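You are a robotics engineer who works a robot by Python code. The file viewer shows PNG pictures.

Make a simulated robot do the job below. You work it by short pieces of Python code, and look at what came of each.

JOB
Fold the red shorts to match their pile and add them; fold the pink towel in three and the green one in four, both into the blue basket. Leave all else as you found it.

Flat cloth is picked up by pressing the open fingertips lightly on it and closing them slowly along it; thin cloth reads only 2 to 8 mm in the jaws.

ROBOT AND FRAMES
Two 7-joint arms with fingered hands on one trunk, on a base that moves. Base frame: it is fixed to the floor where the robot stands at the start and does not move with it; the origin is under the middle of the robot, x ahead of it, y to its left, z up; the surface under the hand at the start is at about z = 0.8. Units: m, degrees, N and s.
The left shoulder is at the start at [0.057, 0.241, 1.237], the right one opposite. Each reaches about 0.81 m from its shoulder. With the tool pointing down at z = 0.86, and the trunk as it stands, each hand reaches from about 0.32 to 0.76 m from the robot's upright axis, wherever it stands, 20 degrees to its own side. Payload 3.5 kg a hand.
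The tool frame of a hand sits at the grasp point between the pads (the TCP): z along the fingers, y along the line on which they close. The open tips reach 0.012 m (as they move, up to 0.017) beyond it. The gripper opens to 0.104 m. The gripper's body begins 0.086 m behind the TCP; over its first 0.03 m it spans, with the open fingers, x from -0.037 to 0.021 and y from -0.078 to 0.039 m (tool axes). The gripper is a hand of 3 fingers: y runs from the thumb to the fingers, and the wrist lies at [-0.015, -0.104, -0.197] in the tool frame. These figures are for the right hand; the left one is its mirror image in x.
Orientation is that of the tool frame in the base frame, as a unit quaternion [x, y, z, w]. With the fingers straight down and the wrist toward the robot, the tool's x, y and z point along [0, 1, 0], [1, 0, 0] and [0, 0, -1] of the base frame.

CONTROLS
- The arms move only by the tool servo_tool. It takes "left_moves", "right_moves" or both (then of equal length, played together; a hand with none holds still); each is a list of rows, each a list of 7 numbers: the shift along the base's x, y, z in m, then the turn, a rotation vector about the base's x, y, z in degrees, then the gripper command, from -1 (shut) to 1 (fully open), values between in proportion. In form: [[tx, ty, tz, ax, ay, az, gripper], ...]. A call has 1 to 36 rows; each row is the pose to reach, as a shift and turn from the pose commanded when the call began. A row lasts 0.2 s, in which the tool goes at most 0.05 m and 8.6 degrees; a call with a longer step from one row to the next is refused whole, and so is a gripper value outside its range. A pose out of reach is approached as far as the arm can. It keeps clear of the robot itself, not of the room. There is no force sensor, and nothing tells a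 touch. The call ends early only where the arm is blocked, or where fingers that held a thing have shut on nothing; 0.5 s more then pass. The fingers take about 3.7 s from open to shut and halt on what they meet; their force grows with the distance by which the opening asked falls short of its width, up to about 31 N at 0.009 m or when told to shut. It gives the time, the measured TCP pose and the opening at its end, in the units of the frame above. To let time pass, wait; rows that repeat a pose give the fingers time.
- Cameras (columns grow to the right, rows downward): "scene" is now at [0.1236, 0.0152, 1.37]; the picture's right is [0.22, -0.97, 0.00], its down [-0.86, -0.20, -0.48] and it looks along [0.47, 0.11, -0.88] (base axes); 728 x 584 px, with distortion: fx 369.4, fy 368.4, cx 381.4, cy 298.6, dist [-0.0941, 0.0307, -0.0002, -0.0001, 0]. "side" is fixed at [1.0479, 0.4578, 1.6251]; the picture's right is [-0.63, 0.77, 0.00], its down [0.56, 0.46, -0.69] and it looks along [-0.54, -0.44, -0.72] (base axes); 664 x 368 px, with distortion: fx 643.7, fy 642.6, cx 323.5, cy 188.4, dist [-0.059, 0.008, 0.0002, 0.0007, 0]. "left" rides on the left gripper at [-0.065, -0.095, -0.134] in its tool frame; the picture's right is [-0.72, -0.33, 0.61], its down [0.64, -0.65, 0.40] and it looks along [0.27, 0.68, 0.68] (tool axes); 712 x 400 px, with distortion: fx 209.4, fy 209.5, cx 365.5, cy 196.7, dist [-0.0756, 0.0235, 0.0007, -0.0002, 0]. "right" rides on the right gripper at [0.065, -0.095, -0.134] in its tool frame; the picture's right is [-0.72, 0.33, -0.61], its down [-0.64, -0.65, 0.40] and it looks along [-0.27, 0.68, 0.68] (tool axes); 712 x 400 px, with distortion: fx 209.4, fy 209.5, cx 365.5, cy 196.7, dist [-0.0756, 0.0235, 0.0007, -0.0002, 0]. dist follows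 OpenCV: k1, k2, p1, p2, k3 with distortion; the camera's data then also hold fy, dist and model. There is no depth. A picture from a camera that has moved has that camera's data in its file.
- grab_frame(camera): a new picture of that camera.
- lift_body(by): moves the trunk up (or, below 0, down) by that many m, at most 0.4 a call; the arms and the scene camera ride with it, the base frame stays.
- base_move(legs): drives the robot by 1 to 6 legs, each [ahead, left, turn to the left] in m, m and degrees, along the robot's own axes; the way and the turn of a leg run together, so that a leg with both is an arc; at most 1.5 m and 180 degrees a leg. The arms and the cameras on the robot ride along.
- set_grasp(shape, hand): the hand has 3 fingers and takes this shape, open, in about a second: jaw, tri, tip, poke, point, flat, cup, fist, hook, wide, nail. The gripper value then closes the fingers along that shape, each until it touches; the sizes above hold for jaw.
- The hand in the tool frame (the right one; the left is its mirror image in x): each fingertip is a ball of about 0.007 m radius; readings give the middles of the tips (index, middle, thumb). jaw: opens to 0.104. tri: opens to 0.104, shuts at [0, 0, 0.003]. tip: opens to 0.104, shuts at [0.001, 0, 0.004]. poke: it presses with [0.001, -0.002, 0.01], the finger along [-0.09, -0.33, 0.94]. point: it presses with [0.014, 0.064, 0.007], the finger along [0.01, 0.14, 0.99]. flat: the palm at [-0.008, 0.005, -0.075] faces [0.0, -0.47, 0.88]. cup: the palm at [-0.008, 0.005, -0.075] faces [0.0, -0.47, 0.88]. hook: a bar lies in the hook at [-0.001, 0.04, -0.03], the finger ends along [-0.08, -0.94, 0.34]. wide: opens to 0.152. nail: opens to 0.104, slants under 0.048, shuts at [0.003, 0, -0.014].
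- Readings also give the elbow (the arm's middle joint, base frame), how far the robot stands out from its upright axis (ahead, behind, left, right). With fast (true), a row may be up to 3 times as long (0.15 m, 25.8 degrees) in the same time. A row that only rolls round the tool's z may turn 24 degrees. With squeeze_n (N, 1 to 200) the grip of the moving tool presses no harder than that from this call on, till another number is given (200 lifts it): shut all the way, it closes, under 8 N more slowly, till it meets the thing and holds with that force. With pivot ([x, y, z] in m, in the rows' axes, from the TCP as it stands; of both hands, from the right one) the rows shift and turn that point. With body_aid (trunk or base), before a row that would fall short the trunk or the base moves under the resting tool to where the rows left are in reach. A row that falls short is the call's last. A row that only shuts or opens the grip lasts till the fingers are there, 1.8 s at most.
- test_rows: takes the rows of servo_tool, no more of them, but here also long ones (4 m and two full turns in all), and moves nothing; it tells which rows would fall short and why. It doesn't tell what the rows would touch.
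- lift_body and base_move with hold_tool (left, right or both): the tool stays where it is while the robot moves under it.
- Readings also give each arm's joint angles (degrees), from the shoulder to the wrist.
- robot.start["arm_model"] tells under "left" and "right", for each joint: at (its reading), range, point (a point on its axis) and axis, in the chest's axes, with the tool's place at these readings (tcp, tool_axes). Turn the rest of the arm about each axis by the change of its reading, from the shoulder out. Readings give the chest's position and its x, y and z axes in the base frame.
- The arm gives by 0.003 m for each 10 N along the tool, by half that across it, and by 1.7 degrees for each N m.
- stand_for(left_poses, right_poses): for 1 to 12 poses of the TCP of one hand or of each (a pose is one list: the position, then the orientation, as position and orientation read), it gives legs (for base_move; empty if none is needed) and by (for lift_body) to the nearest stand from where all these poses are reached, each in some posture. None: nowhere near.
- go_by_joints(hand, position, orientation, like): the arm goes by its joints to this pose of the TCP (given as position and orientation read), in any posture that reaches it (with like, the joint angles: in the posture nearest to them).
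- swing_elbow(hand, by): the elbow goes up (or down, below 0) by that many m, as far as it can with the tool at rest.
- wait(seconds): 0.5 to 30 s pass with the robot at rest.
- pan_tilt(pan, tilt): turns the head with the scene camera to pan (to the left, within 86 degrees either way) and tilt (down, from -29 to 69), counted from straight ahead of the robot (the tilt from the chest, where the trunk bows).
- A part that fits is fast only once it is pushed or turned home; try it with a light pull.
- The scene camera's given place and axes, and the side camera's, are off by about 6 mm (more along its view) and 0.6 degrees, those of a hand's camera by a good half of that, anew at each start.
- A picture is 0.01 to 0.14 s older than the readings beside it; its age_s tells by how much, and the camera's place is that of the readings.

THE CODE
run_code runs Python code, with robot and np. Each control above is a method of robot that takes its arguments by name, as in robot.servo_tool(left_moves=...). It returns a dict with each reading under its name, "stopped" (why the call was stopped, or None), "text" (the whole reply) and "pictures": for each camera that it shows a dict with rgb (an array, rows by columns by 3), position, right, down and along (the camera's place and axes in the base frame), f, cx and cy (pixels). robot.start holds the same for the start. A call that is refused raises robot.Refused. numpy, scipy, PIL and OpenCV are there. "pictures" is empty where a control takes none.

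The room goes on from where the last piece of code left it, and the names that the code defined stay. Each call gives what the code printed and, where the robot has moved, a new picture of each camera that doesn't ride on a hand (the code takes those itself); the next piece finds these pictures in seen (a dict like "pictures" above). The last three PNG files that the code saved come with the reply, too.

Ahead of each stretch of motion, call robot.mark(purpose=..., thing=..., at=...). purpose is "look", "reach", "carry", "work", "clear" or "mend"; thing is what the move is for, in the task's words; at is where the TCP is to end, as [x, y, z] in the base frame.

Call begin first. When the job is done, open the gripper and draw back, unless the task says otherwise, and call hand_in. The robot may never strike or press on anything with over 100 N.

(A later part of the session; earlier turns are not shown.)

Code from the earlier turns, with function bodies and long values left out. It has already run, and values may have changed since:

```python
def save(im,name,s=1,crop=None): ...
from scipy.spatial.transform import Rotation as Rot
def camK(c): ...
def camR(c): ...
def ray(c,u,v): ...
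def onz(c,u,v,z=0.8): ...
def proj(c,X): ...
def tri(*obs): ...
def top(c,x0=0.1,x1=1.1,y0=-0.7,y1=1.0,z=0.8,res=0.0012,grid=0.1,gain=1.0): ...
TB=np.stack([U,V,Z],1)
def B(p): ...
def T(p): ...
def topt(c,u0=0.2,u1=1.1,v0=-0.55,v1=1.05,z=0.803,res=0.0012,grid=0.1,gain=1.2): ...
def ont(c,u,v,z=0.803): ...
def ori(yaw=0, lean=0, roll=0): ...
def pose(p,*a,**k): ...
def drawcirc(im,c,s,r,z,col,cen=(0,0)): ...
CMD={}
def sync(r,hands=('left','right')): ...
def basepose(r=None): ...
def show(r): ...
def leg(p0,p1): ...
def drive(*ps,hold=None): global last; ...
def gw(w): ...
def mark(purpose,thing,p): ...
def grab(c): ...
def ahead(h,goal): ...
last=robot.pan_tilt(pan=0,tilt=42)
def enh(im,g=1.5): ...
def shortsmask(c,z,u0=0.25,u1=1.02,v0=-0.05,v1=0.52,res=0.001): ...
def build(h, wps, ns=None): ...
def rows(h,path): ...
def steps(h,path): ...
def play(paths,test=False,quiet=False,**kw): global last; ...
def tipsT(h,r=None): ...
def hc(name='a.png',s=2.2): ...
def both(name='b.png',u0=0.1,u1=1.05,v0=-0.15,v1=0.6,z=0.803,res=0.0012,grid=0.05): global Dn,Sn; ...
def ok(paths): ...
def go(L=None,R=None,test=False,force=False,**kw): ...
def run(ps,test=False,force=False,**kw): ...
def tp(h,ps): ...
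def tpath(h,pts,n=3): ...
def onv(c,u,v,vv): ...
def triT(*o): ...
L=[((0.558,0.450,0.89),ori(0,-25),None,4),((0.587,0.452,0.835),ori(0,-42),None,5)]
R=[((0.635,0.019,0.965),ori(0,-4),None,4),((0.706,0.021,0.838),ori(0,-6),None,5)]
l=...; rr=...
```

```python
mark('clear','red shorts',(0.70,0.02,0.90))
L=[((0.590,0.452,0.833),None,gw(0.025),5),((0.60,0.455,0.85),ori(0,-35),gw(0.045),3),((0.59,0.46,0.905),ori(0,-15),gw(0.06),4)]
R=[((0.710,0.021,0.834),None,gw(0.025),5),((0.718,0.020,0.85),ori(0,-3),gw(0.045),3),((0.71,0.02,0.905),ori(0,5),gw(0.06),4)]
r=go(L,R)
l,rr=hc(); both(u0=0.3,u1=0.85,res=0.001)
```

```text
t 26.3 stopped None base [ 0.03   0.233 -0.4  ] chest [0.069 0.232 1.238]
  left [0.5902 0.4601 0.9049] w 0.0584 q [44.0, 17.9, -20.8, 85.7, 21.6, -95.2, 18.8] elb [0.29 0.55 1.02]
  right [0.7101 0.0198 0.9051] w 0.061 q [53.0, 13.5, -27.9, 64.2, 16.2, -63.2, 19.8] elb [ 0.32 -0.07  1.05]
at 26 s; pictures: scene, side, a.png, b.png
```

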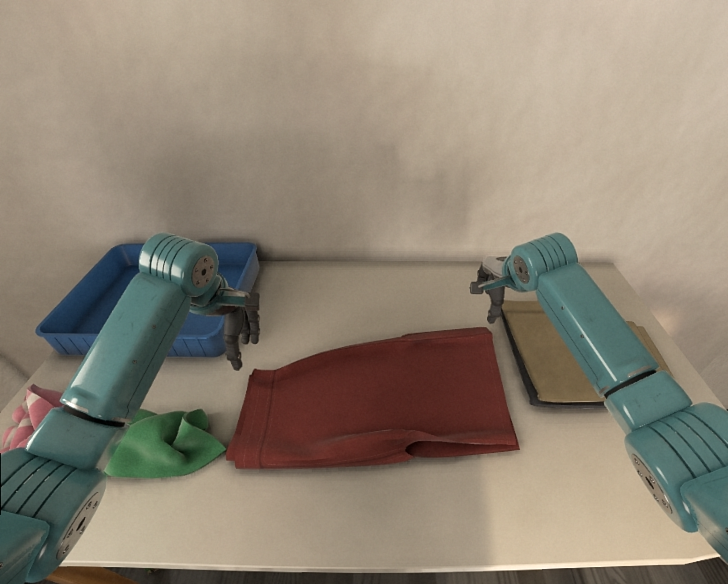

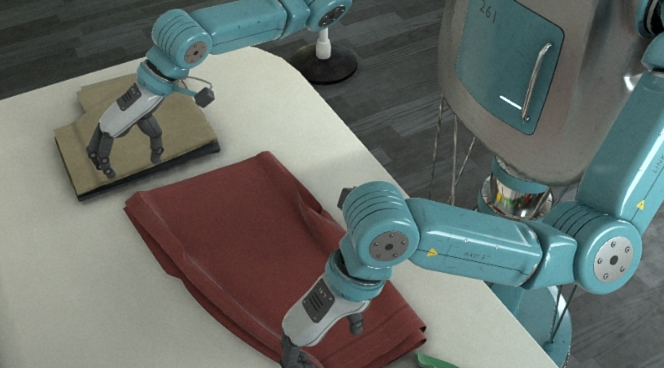

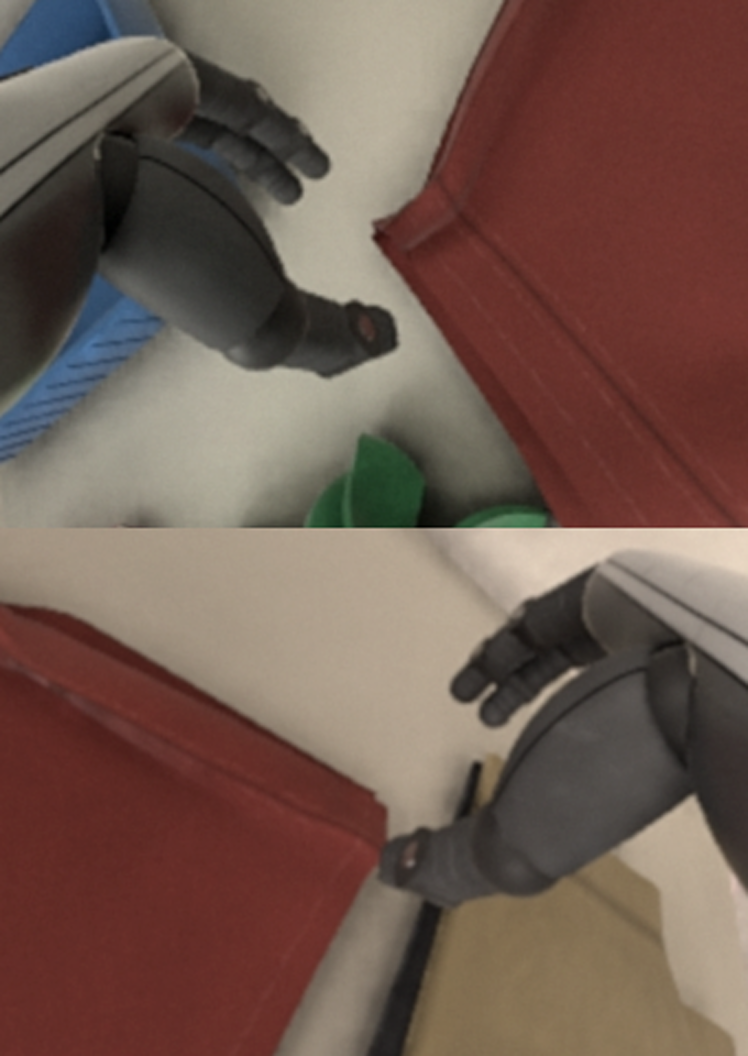

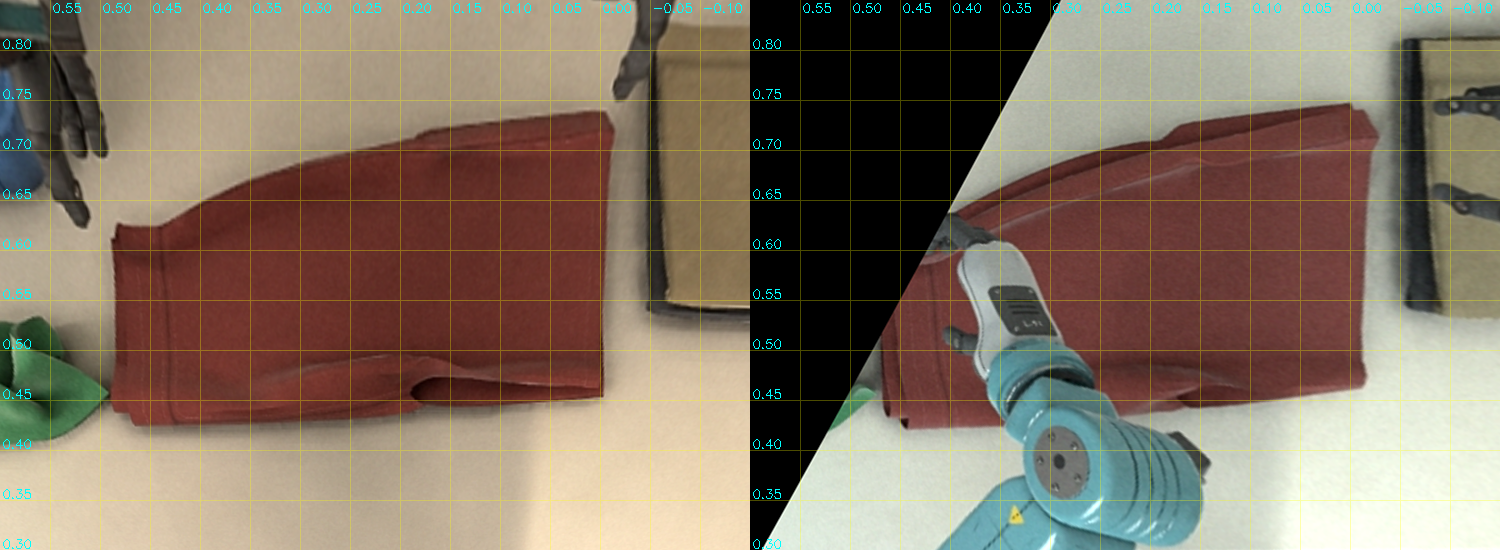

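```python
from scipy.optimize import least_squares
AM=robot.start['arm_model']
def fk(h,q,full=False):
    m=AM[h]; Rr=np.eye(3); t=np.zeros(3); pts=[]
    for i in range(7):
        a=np.array(m['axis'][i]); a=a/np.linalg.norm(a); p=np.array(m['point'][i]); pts.append(Rr@p+t)
        Ri=Rot.from_rotvec(a*np.radians(q[i]-m['at'][i])).as_matrix()
        t=t+Rr@(p-Ri@p); Rr=Rr@Ri
    o=(Rr@np.array(m['tcp'])+t, Rr@np.array(m['tool_axes']).T)
    return o+(pts,) if full else o
def chest(b,dz=0):
    Rz=Rot.from_euler('z',b[2],degrees=True).as_matrix()
    return np.array([b[0],b[1],1.2385+dz])+Rz@np.array([0.037,0,0]), Rz@Rot.from_euler('y',5.88,degrees=True).as_matrix()
def ik(h,b,p,R,dz=0,q0=None):
    c,Rc=chest(b,dz); pt=Rc.T@(np.array(p)-c); Rt=Rc.T@TB.T@R.as_matrix()
    q0=np.array(last[h+'_joint angles'] if q0 is None else q0,float); rg=np.array(AM[h]['range']).copy(); rg[1,0]=0
    q0=np.clip(q0,rg[:,0]+1,rg[:,1]-1)
    def f(q):
        a,Ra=fk(h,q); return np.r_[(a-pt)*1000,np.degrees(Rot.from_matrix(Ra@Rt.T).as_rotvec())*3,0.01*(q[1]-18),0.01*(q[2]+20)]
    s=least_squares(f,q0,bounds=(rg[:,0],rg[:,1]),max_nfev=40)
    return s.x,np.linalg.norm(s.fun[:6])
def wd(h,b,p,R,dz=0):
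    c,Rc=chest(b,dz); sh=c+Rc@np.array(AM[h]['point'][1]); w=np.array(p)+T(R.apply([0.015 if h=='left' else -0.015,-0.104,-0.197]))
    return np.linalg.norm(w-sh)
for h in ('left','right'):
    c,Rc=chest(basepose()); print(c+Rc@fk(h,last[h+'_joint angles'])[0],T(last[h+'_position']))
PL=np.array([0.468,0.218,0.815]); PR=np.array([0.672,0.218,0.815])
for b in [(0.05,0.1,15),(0.05,0.1,25),(0.05,0.05,25),(0.05,0.1,35),(0.05,0.05,35),(0.05,0.15,25)]:
    print(b)
    for h,p in (('left',PL),('right',PR)):
        q,e=ik(h,b,p,ori(90)); q2,e2=ik(h,b,p+[0,0,0.29],ori(60,20),q0=q)
        print('  ',h,round(wd(h,b,p,ori(90)),3),q.round(0),round(e,1),q2.round(0),round(e2,1))
```

```text
[0.58819264 0.46109413 0.9053212 ] [0.5902029  0.46011045 0.9049    ]
[0.7080364  0.01961013 0.90540416] [0.71007155 0.01975869 0.9051    ]
(0.05, 0.1, 15)
   left 0.523 [  63.    0.  -90.   78.   40. -110.  152.] 24.4 [ 116.    0. -100.  107.   74. -115.  142.] 28.6
   right 0.612 [ 73.   0. -90.  18. 121. -48. -76.] 19.6 [ 83.  29. -66.  83.  71. -49.   6.] 0.0
(0.05, 0.1, 25)
   left 0.555 [  61.    0.  -90.   84.   34. -102.  146.] 60.8 [ 105.    0.  -90.  109.   57. -115.  130.] 58.3
   right 0.572 [ 58.   8. -23.  33.  57. -66. -69.] 0.0 [ 55.  21. -17.  96.  47. -79.  -6.] 0.0
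(0.05, 0.05, 25)
   left 0.536 [  62.    0.  -90.   79.   35. -105.  142.] 36.7 [ 110.    0.  -96.  106.   61. -115.  131.] 29.1
   right 0.592 [ 69.   0. -35.  11.  70. -56. -75.] 6.1 [ 59.  16. -23.  90.  43. -76.  -4.] 0.0
(0.05, 0.1, 35)
   left 0.584 [ 57.   0. -90.  89.  27. -93. 139.] 95.3 [ 106.    0.  -90.  111.   53. -101.  125.] 89.4
   right 0.536 [ 46.  27. -28.  58.  68. -65. -56.] 0.0 [ 47.  37. -11. 107.  52. -78.   2.] 0.0
(0.05, 0.05, 35)
   left 0.568 [ 60.   0. -90.  84.  29. -96. 137.] 72.8 [ 104.    0.  -90.  109.   50. -108.  121.] 61.0
   right 0.554 [ 50.  17. -21.  48.  57. -67. -59.] 0.0 [ 51.  26. -12. 102.  43. -81.  -1.] 0.0
(0.05, 0.15, 25)
   left 0.577 [ 59.   0. -90.  88.  34. -98. 148.] 86.2 [ 108.    0.  -90.  111.   61. -107.  133.] 88.4
   right 0.556 [ 51.  15. -22.  46.  60. -71. -67.] 0.0 [ 51.  26. -12. 101.  52. -81.  -8.] 0.0
at 26 s; pictures: none, as the robot has not moved
```

```python
def xf(b,p,R,dz=0,b0=None):
    b0=basepose() if b0 is None else b0; Rz=Rot.from_euler('z',b0[2]-b[2],degrees=True)
    return Rz.apply(np.array(p,float)-[b[0],b[1],dz])+[b0[0],b0[1],0], Rz*R
def emu(segs,n=3,pr=True):
    # segs: list of (base,dz,{hand:(p,R)})
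    ps={}
    for h in segs[0][2]:
        ps[h]=build(h,[xf(b,*d[h],dz)+(None,n) for b,dz,d in segs])
    g,t=ok(ps)
    if pr: print(g,'' if g else t[:420])
    return g
up=np.array([0,0,0.06])
for b in [(0.05,0.1,25),(0.05,0.05,25),(0.05,0.03,35),(0.05,0.0,40),(0.05,0.08,20)]:
  for yl,yr in [(45,80),(60,75),(75,90)]:
    print(b,yl,yr,end=' ')
    emu([(b,0,{'left':(PL+up,ori(yl)),'right':(PR+up,ori(yr))}),(b,0,{'left':(PL,ori(yl)),'right':(PR,ori(yr))})])
print(robot.stand_for(left_poses=[pose(PL,90)],right_poses=[pose(PR,90)])['text'])
```

```text
(0.05, 0.1, 25) 45 80 True 
(0.05, 0.1, 25) 60 75 True 
(0.05, 0.1, 25) 75 90 True 
(0.05, 0.05, 25) 45 80 True 
(0.05, 0.05, 25) 60 75 True 
(0.05, 0.05, 25) 75 90 False right hand would fall short: row 6 (row 6: the arm is stretched; short by 0.018 m and 0.0 degrees; the last pose is in reach with the trunk moved by -0.1 m; with body_aid the robot looks for a place from which the rows are in reach)
(0.05, 0.03, 35) 45 80 True 
(0.05, 0.03, 35) 60 75 True 
(0.05, 0.03, 35) 75 90 True 
(0.05, 0.0, 40) 45 80 True 
(0.05, 0.0, 40) 60 75 True 
(0.05, 0.0, 40) 75 90 True 
(0.05, 0.08, 20) 45 80 True 
(0.05, 0.08, 20) 60 75 True 
(0.05, 0.08, 20) 75 90 False right hand would fall short: row 5, 6 (row 5: the arm is stretched; short by 0.017 m and 0.0 degrees; the last pose is in reach with the trunk moved by -0.1 m; with body_aid the robot looks for a place from which the rows are in reach)
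legs: [[0.15, 0.0, 0.0]]
by: -0.1
at 26 s; pictures: scene, side
```

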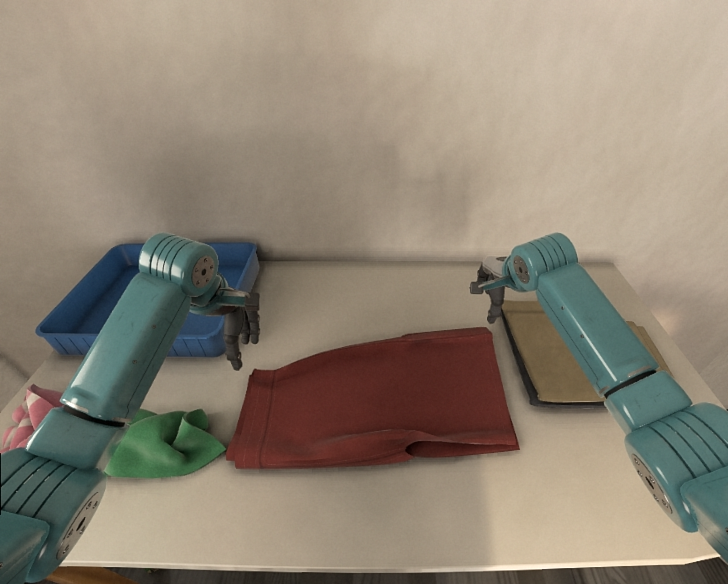

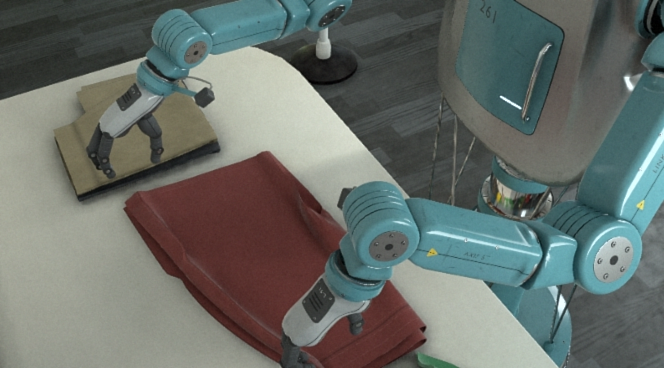

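```python
PL=np.array([0.470,0.218,0.815]); PR=np.array([0.668,0.218,0.815])
mark('reach','red shorts',PR+[0,0,0.04])
r=drive((0.04,0.04,35))
L=[((0.43,0.33,0.895),ori(58),gw(0.075),5),(PL+[0,0,0.045],ori(75),gw(0.08),4)]
R=[((0.69,0.23,0.89),ori(66),gw(0.075),5),(PR+[0,0,0.045],ori(88),gw(0.08),4)]
r=go(L,R)
l,rr=hc(); both(u0=0.3,u1=0.85,res=0.001,z=0.81)
save(np.hstack([topt(c,0.38,0.78,0.05,0.4,z=0.81,res=0.0006,grid=0.05) for c in (l,rr)]),'c.png')
```

```text
t 28.5 stopped None base [ 0.037  0.037 34.9  ] chest [0.072 0.06  1.238]
  left [0.3645 0.5482 0.9051] w 0.0584 q [44.1, 17.8, -20.8, 85.6, 21.8, -95.3, 18.7] elb [0.07 0.45 1.02]
  right [0.7177 0.2595 0.9054] w 0.0612 q [53.1, 13.4, -27.9, 64.0, 16.3, -63.2, 19.7] elb [ 0.45 -0.04  1.05]
Traceback (most recent call last):
  File "code21", line 7, in <module>
    r=go(L,R)
  File "code12", line 14, in go
    return run(ps,test,force,**kw)
  File "code12", line 19, in run
    return play(ps,**kw)
  File "code7", line 22, in play
    r=robot.servo_tool(**a,**kw); last=r
Refused: row 1 steps farther than a row can; nothing moved
at 28 s; pictures: scene, side
```

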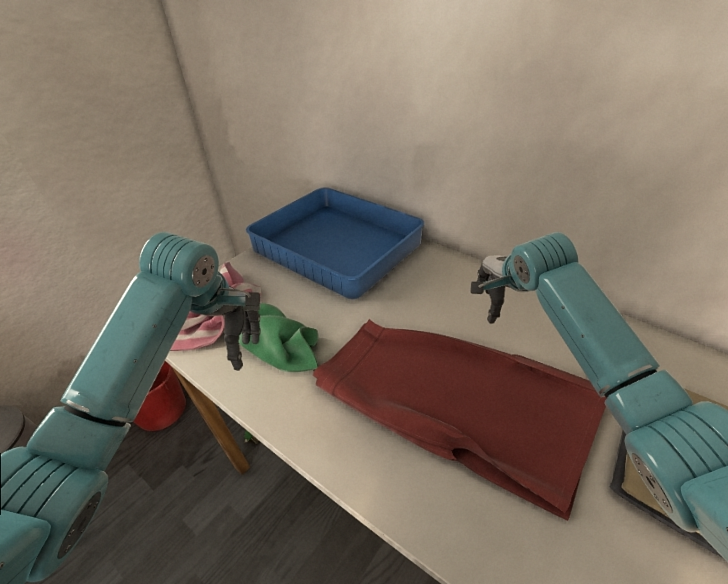

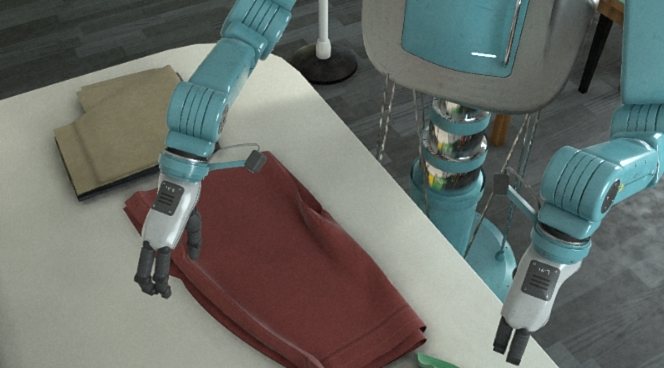

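```python
def fit(W,lim=(0.048,8.3)):
    W={h:[list(w) for w in ws] for h,ws in W.items() if ws}
    for it in range(60):
        ps={h:build(h,ws) for h,ws in W.items()}; bad=set()
        for h,p in ps.items():
            pp=[CMD[h]]+p; seg=np.repeat(np.arange(len(W[h])),[w[3] for w in W[h]])
            for i,(a,b) in enumerate(zip(pp,pp[1:])):
                if np.linalg.norm(b[0]-a[0])>lim[0] or np.degrees((b[1]*a[1].inv()).magnitude())>lim[1]: bad.add(seg[i])
        if not bad: return ps
        for h in W:
            for s in bad: W[h][s][3]+=1
    raise RuntimeError('fit')
def go(L=None,R=None,test=False,force=False,**kw):
    ps=fit({'left':L,'right':R},(0.145,25) if kw.get('fast') else (0.048,8.3))
    return run(ps,test,force,**kw)
r=go(L,R)
l,rr=hc(); both(u0=0.3,u1=0.85,res=0.001,z=0.81)
save(np.hstack([topt(c,0.38,0.78,0.05,0.4,z=0.81,res=0.0006,grid=0.05) for c in (l,rr)]),'c.png')
```

```text
t 31.0 stopped None base [ 0.037  0.036 35.   ] chest [0.072 0.06  1.239]
  left [0.469  0.2177 0.8605] w 0.0811 q [53.4, -21.0, -73.1, 60.0, 4.1, -106.9, 106.3] elb [0.2  0.28 1.06]
  right [0.6674 0.218  0.8601] w 0.0827 q [53.3, 20.6, -28.4, 54.8, 60.6, -67.5, -47.9] elb [ 0.47 -0.07  1.06]
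at 31 s; pictures: scene, side, a.png, b.png, c.png
```

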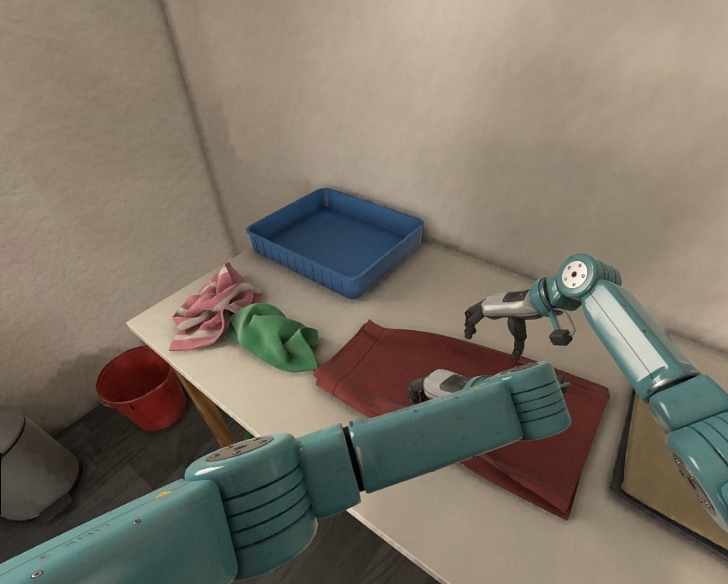

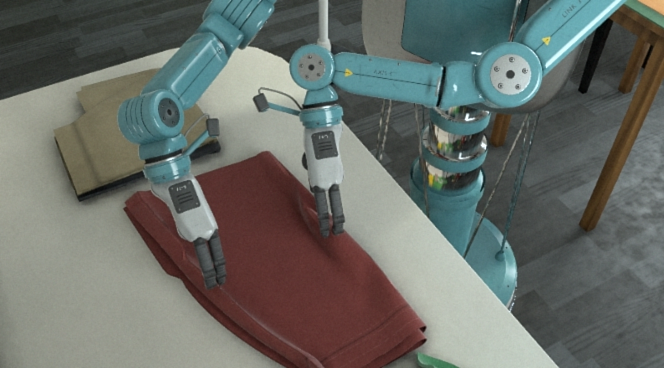

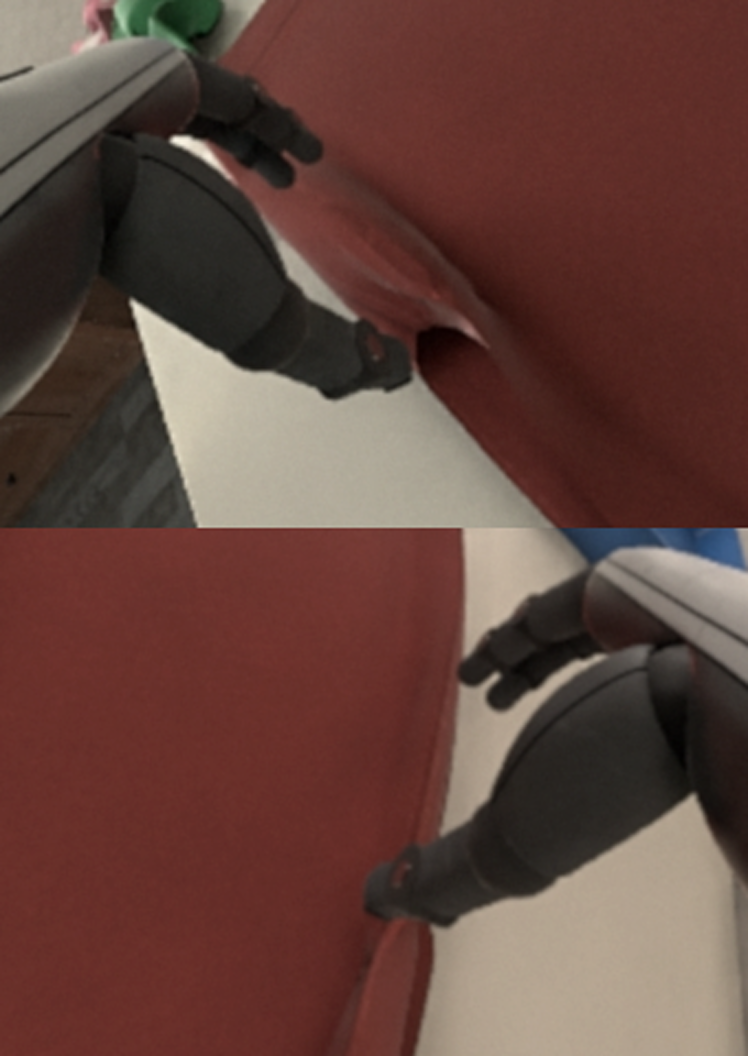

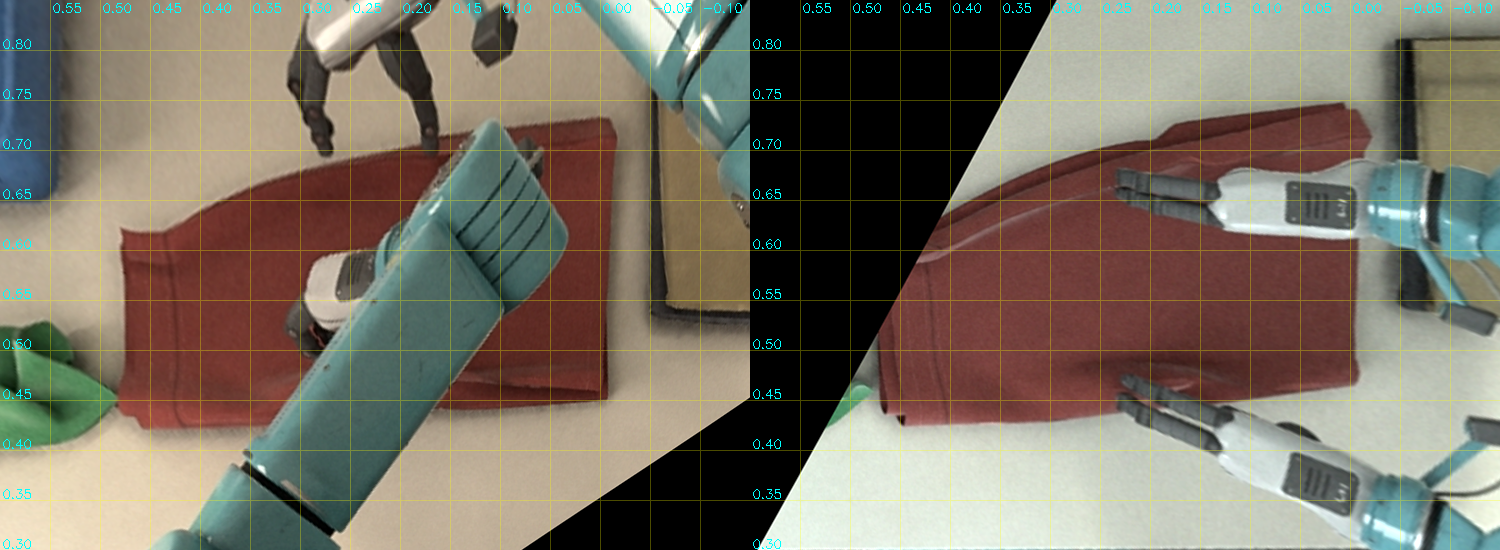

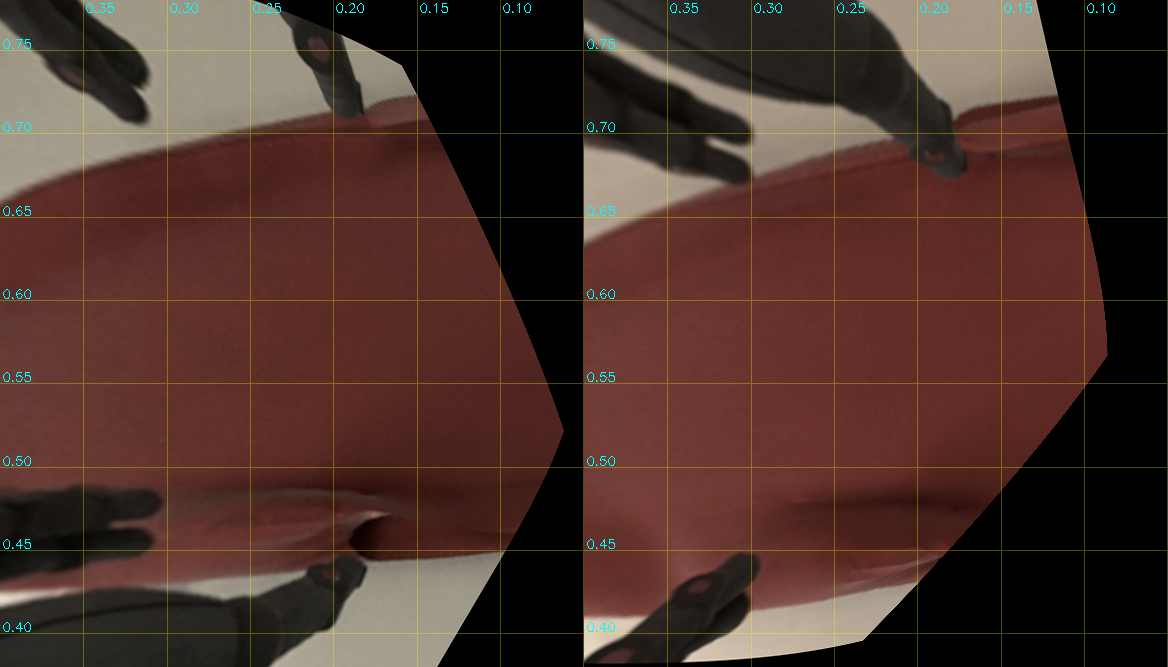

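```python
PL=np.array([0.486,0.220,0.8135]); PR=np.array([0.664,0.220,0.8135])
mark('reach','red shorts',PR)
r=go([(PL+[0,0,0.012],None,None,2),(PL,None,None,3)],[(PR+[0,0,0.012],None,None,2),(PR,None,None,3)])
print(r['left_fingertips'],r['right_fingertips'])
l,rr=hc()
```

```text
Traceback (most recent call last):
  File "code23", line 4, in <module>
    r=go([(PL+[0,0,0.012],None,None,2),(PL,None,None,3)],[(PR+[0,0,0.012],None,None,2),(PR,None,None,3)])
  File "code22", line 16, in go
    return run(ps,test,force,**kw)
  File "code12", line 18, in run
    if not good and not force: raise RuntimeError(t)
                               ^^^^^^^^^^^^^^^^^^^^^
RuntimeError: left hand would fall short: row 2, 3, 4, 5 (row 2: joint 2 at its end (1 is at the shoulder); short by 0.005 m and 0.0 degrees; the last pose is in reach with the trunk moved by -0.05 m; with body_aid the robot looks for a place from which the rows are in reach)
at 31 s; pictures: scene, side
```

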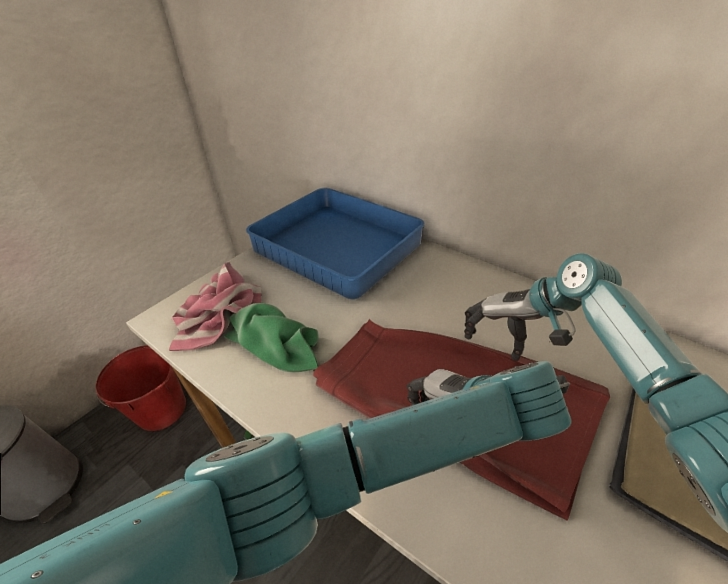

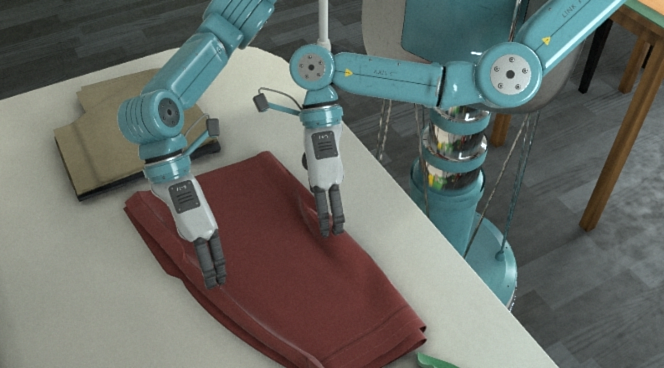

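```python
b=basepose()
for yl in (70,66,62):
    print(yl,go([(PL+[0,0,0.012],ori(yl),None,2),(PL,None,None,3)],[(PR+[0,0,0.012],None,None,2),(PR,None,None,3)],test=True))
def pair(c,ang,sep):  # ang: direction from left to right hand, in table frame
    d=np.array([np.cos(np.radians(ang)),np.sin(np.radians(ang)),0])*sep/2
    return np.array(c)-d,np.array(c)+d
sep=0.178; yl=64
def two(c,ang,lean,yo=(-26,0)):
    a,c_=pair(c,ang,sep); return {'left':(a,ori(ang+90+yo[0],lean)),'right':(c_,ori(ang+90+yo[1],lean))}
b2=(0.05,-0.19,0)
emu([(b,0,two((0.575,0.22,0.86),0,0)),(b,0,two((0.565,0.25,0.98),-20,8)),(b,0,two((0.53,0.32,1.11),-55,20,(-15,0))),(b2,0,two((0.80,-0.194,1.11),-90,25,(-10,0))),(b2,0,two((0.68,-0.194,0.96),-90,25,(-10,0))),(b2,0,two((0.545,-0.194,0.845),-90,30,(-10,0)))])
```

```text
{'left': (np.float64(0.0238), np.float64(2.5)), 'right': (np.float64(0.0214), np.float64(0.0))} every row is in reach
70 True
{'left': (np.float64(0.0238), np.float64(4.5)), 'right': (np.float64(0.0214), np.float64(0.0))} every row is in reach
66 True
{'left': (np.float64(0.0238), np.float64(6.5)), 'right': (np.float64(0.0214), np.float64(0.0))} every row is in reach
62 True
True
at 31 s; pictures: scene, side
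```

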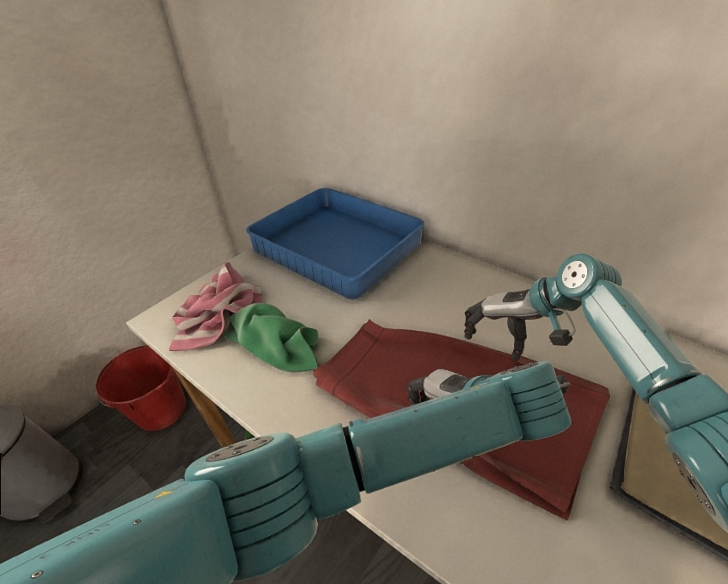

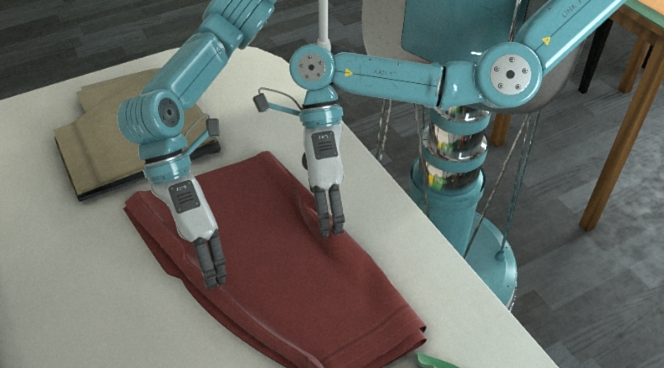

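```python
PL=np.array([0.488,0.220,0.8135])
mark('reach','red shorts',PR)
r=go([(PL+[0,0,0.012],ori(68),None,2),(PL,None,None,3)],[(PR+[0,0,0.012],None,None,2),(PR,None,None,3)])
print(r['left_fingertips'],r['right_fingertips'])
l,rr=hc()
```

```text
t 32.5 stopped None base [ 0.037  0.036 35.   ] chest [0.071 0.059 1.239]
  left [0.4883 0.2197 0.8153] w 0.0806 q [57.8, -21.9, -85.3, 49.0, 15.1, -91.9, 107.8] elb [0.2  0.28 1.07]
  right [0.6639 0.2204 0.8161] w 0.0762 q [52.6, 17.5, -28.4, 46.0, 61.6, -61.9, -55.1] elb [ 0.46 -0.06  1.06]
[[-0.006, 0.0469, 0.0037], [0.011, 0.0459, 0.0041], [-0.0008, -0.0477, 0.0023]] [[0.0056, 0.0402, 0.0047], [-0.0113, 0.0431, 0.0047], [-0.0005, -0.0399, 0.0038]]
at 33 s; pictures: scene, side, a.png
```

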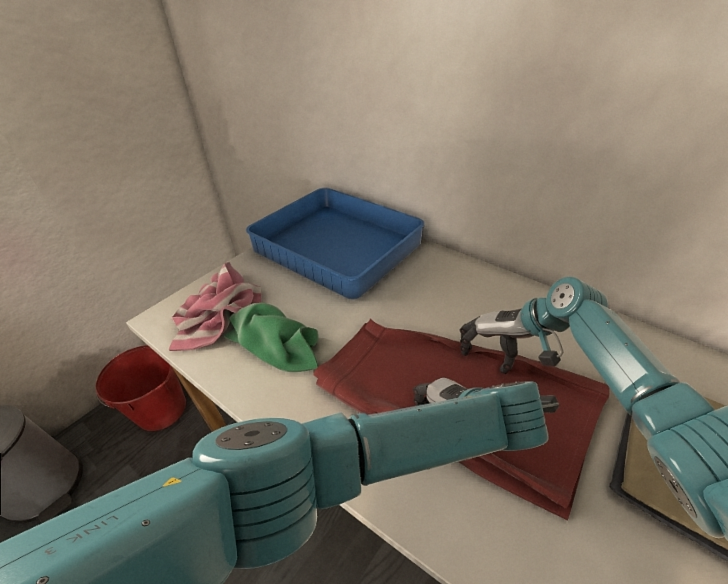

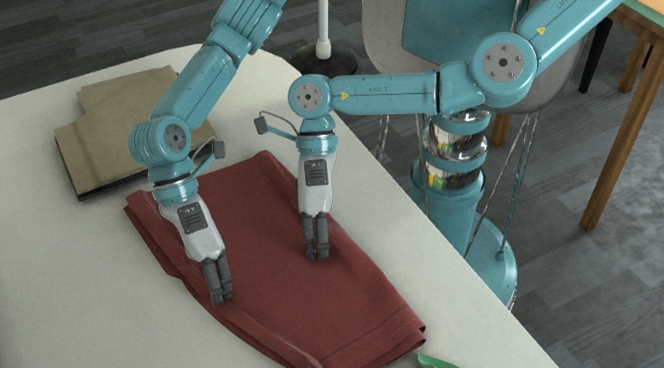

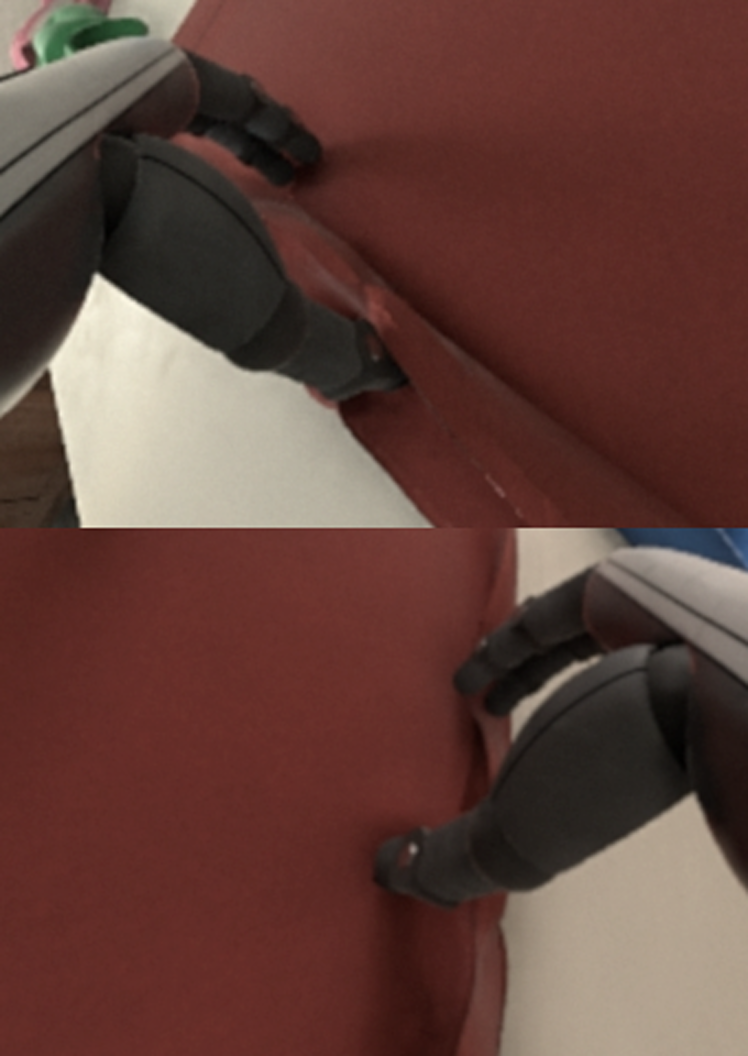

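```python
PL2=np.array([0.513,0.222,0.8135])
for yl in (66,62,58,54):
    print(yl,go([(PL+[-0.004,0,0.04],ori(yl),None,2),(PL2+[0,0,0.04],ori(yl),None,2),(PL2,None,None,3)],test=True))
save(enh(l['rgb'],1.7),'a.png',4,(300,170,560,380))
```

```text
{'left': (np.float64(0.0277), np.float64(1.0))} left hand would fall short: row 5, 6, 7 (row 5: joint 2 at its end (1 is at the shoulder); short by 0.004 m and 0.0 degrees; the last pose is in reach with the trunk moved by -0.1 m; with body_aid the robot looks for a place from which the rows are in reach)
66 False
{'left': (np.float64(0.0277), np.float64(3.0))} left hand would fall short: row 7 (row 7: joint 2 at its end (1 is at the shoulder); short by 0.011 m and 0.0 degrees; the last pose is in reach with the trunk moved by -0.05 m; with body_aid the robot looks for a place from which the rows are in reach)
62 False
{'left': (np.float64(0.0277), np.float64(5.0))} every row is in reach
58 True
{'left': (np.float64(0.0277), np.float64(7.0))} every row is in reach
54 True
at 33 s; pictures: scene, side, a.png
```

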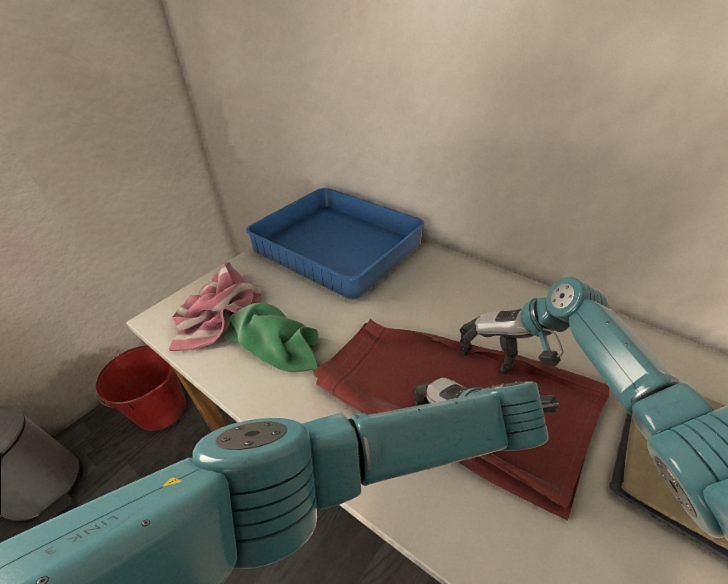

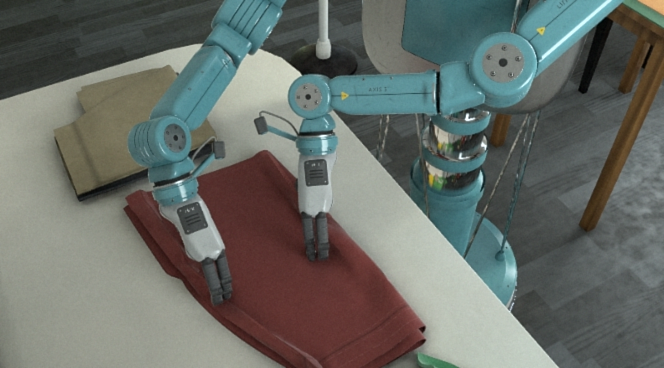

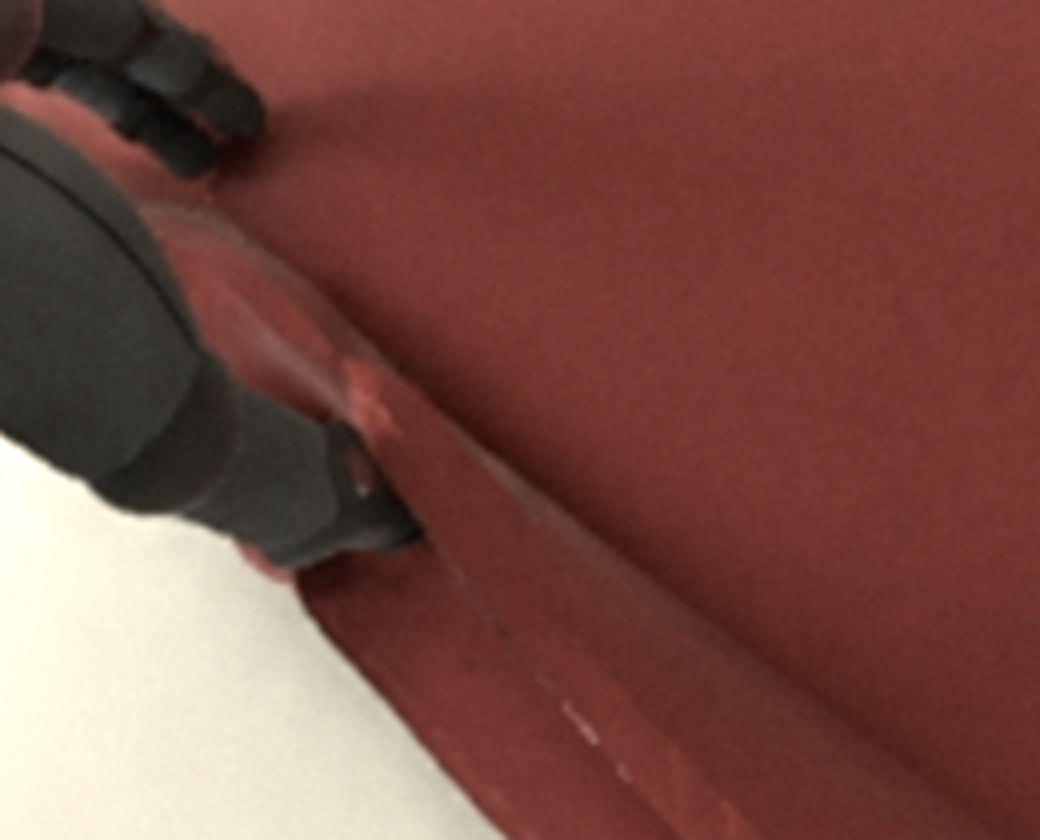

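```python
PL=np.array([0.463,0.217,0.8125])
mark('mend','red shorts',PL)
L=[((0.480,0.218,0.85),ori(62),None,3),((0.463,0.217,0.852),ori(26),gw(0.078),5),(PL+[0,0,0.008],ori(20),None,2),(PL,None,None,2)]
R=[(None,None,gw(0.06),3),(None,None,gw(0.03),5),(None,None,gw(0.015),2),(None,None,-1,2)]
r=go(L,R)
print(r['left_fingertips'],r['right_fingertips'])
l,rr=hc()
```

```text
t 35.7 stopped None base [ 0.037  0.036 35.   ] chest [0.072 0.059 1.239]
  left [0.4631 0.2164 0.8146] w 0.0785 q [62.3, 0.9, -95.0, 83.1, 19.6, -72.0, 80.1] elb [0.17 0.39 1.07]
  right [0.6636 0.2202 0.8144] w 0.0113 q [52.6, 17.4, -28.5, 45.7, 61.5, -61.9, -55.1] elb [ 0.46 -0.06  1.06]
[[-0.0065, 0.047, 0.0038], [0.011, 0.0459, 0.0041], [-0.0002, -0.0467, 0.0032]] [[0.0153, 0.0068, 0.0013], [-0.0113, 0.0129, 0.0023], [0.0024, 0.003, -0.0026]]
at 36 s; pictures: scene, side, a.png
```

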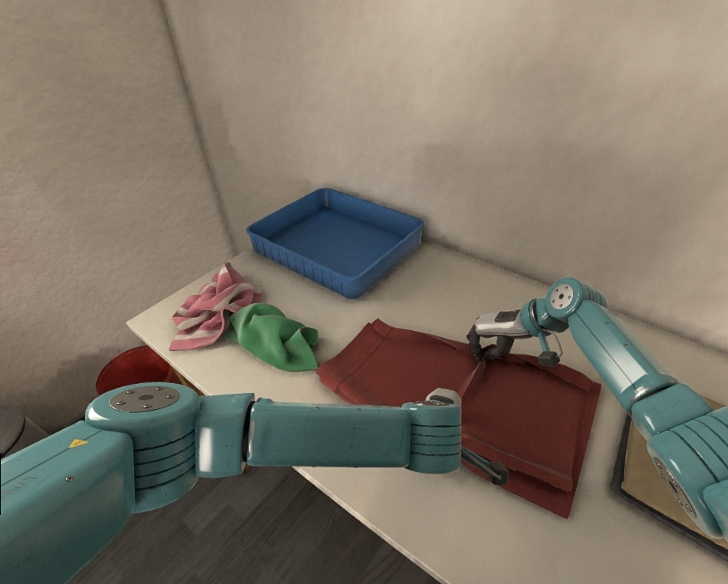

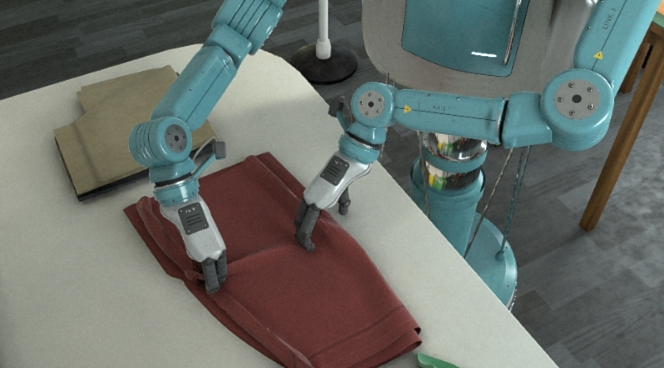

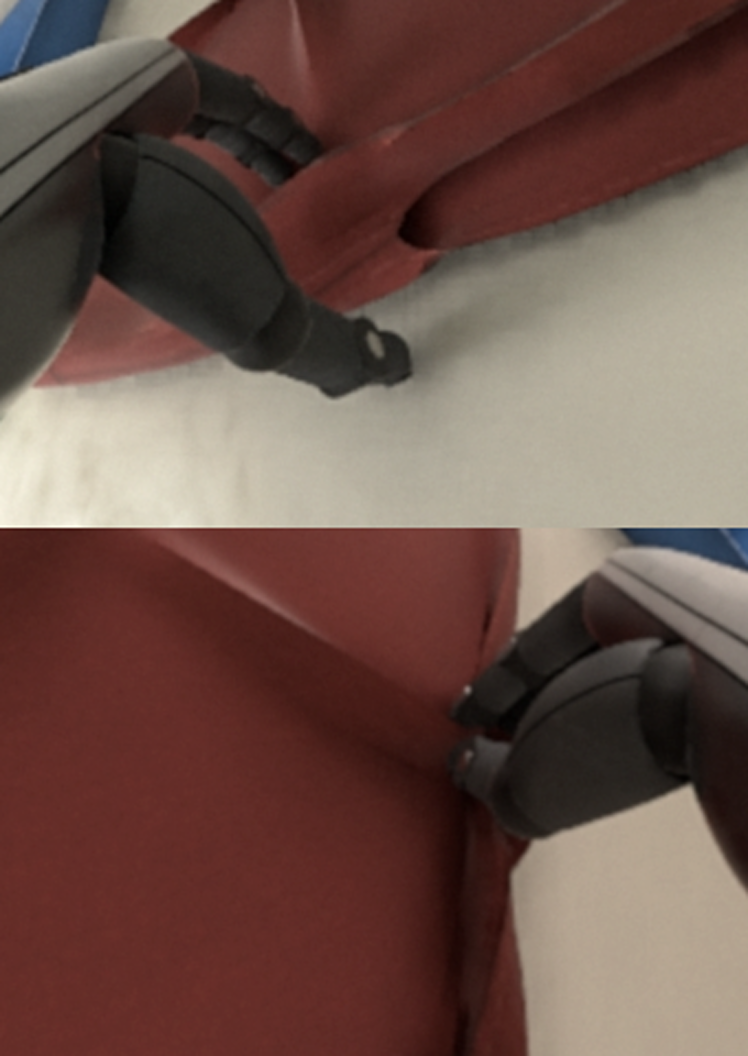

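```python
both(u0=0.3,u1=0.85,res=0.001,z=0.81)
save(enh(Dn['rgb'],1.6),'a.png',4,(110,130,440,368))
save(np.vstack([enh(l['rgb']),enh(rr['rgb'])]),'c.png',1.6)
```

```text
at 36 s; pictures: b.png, a.png, c.png
```

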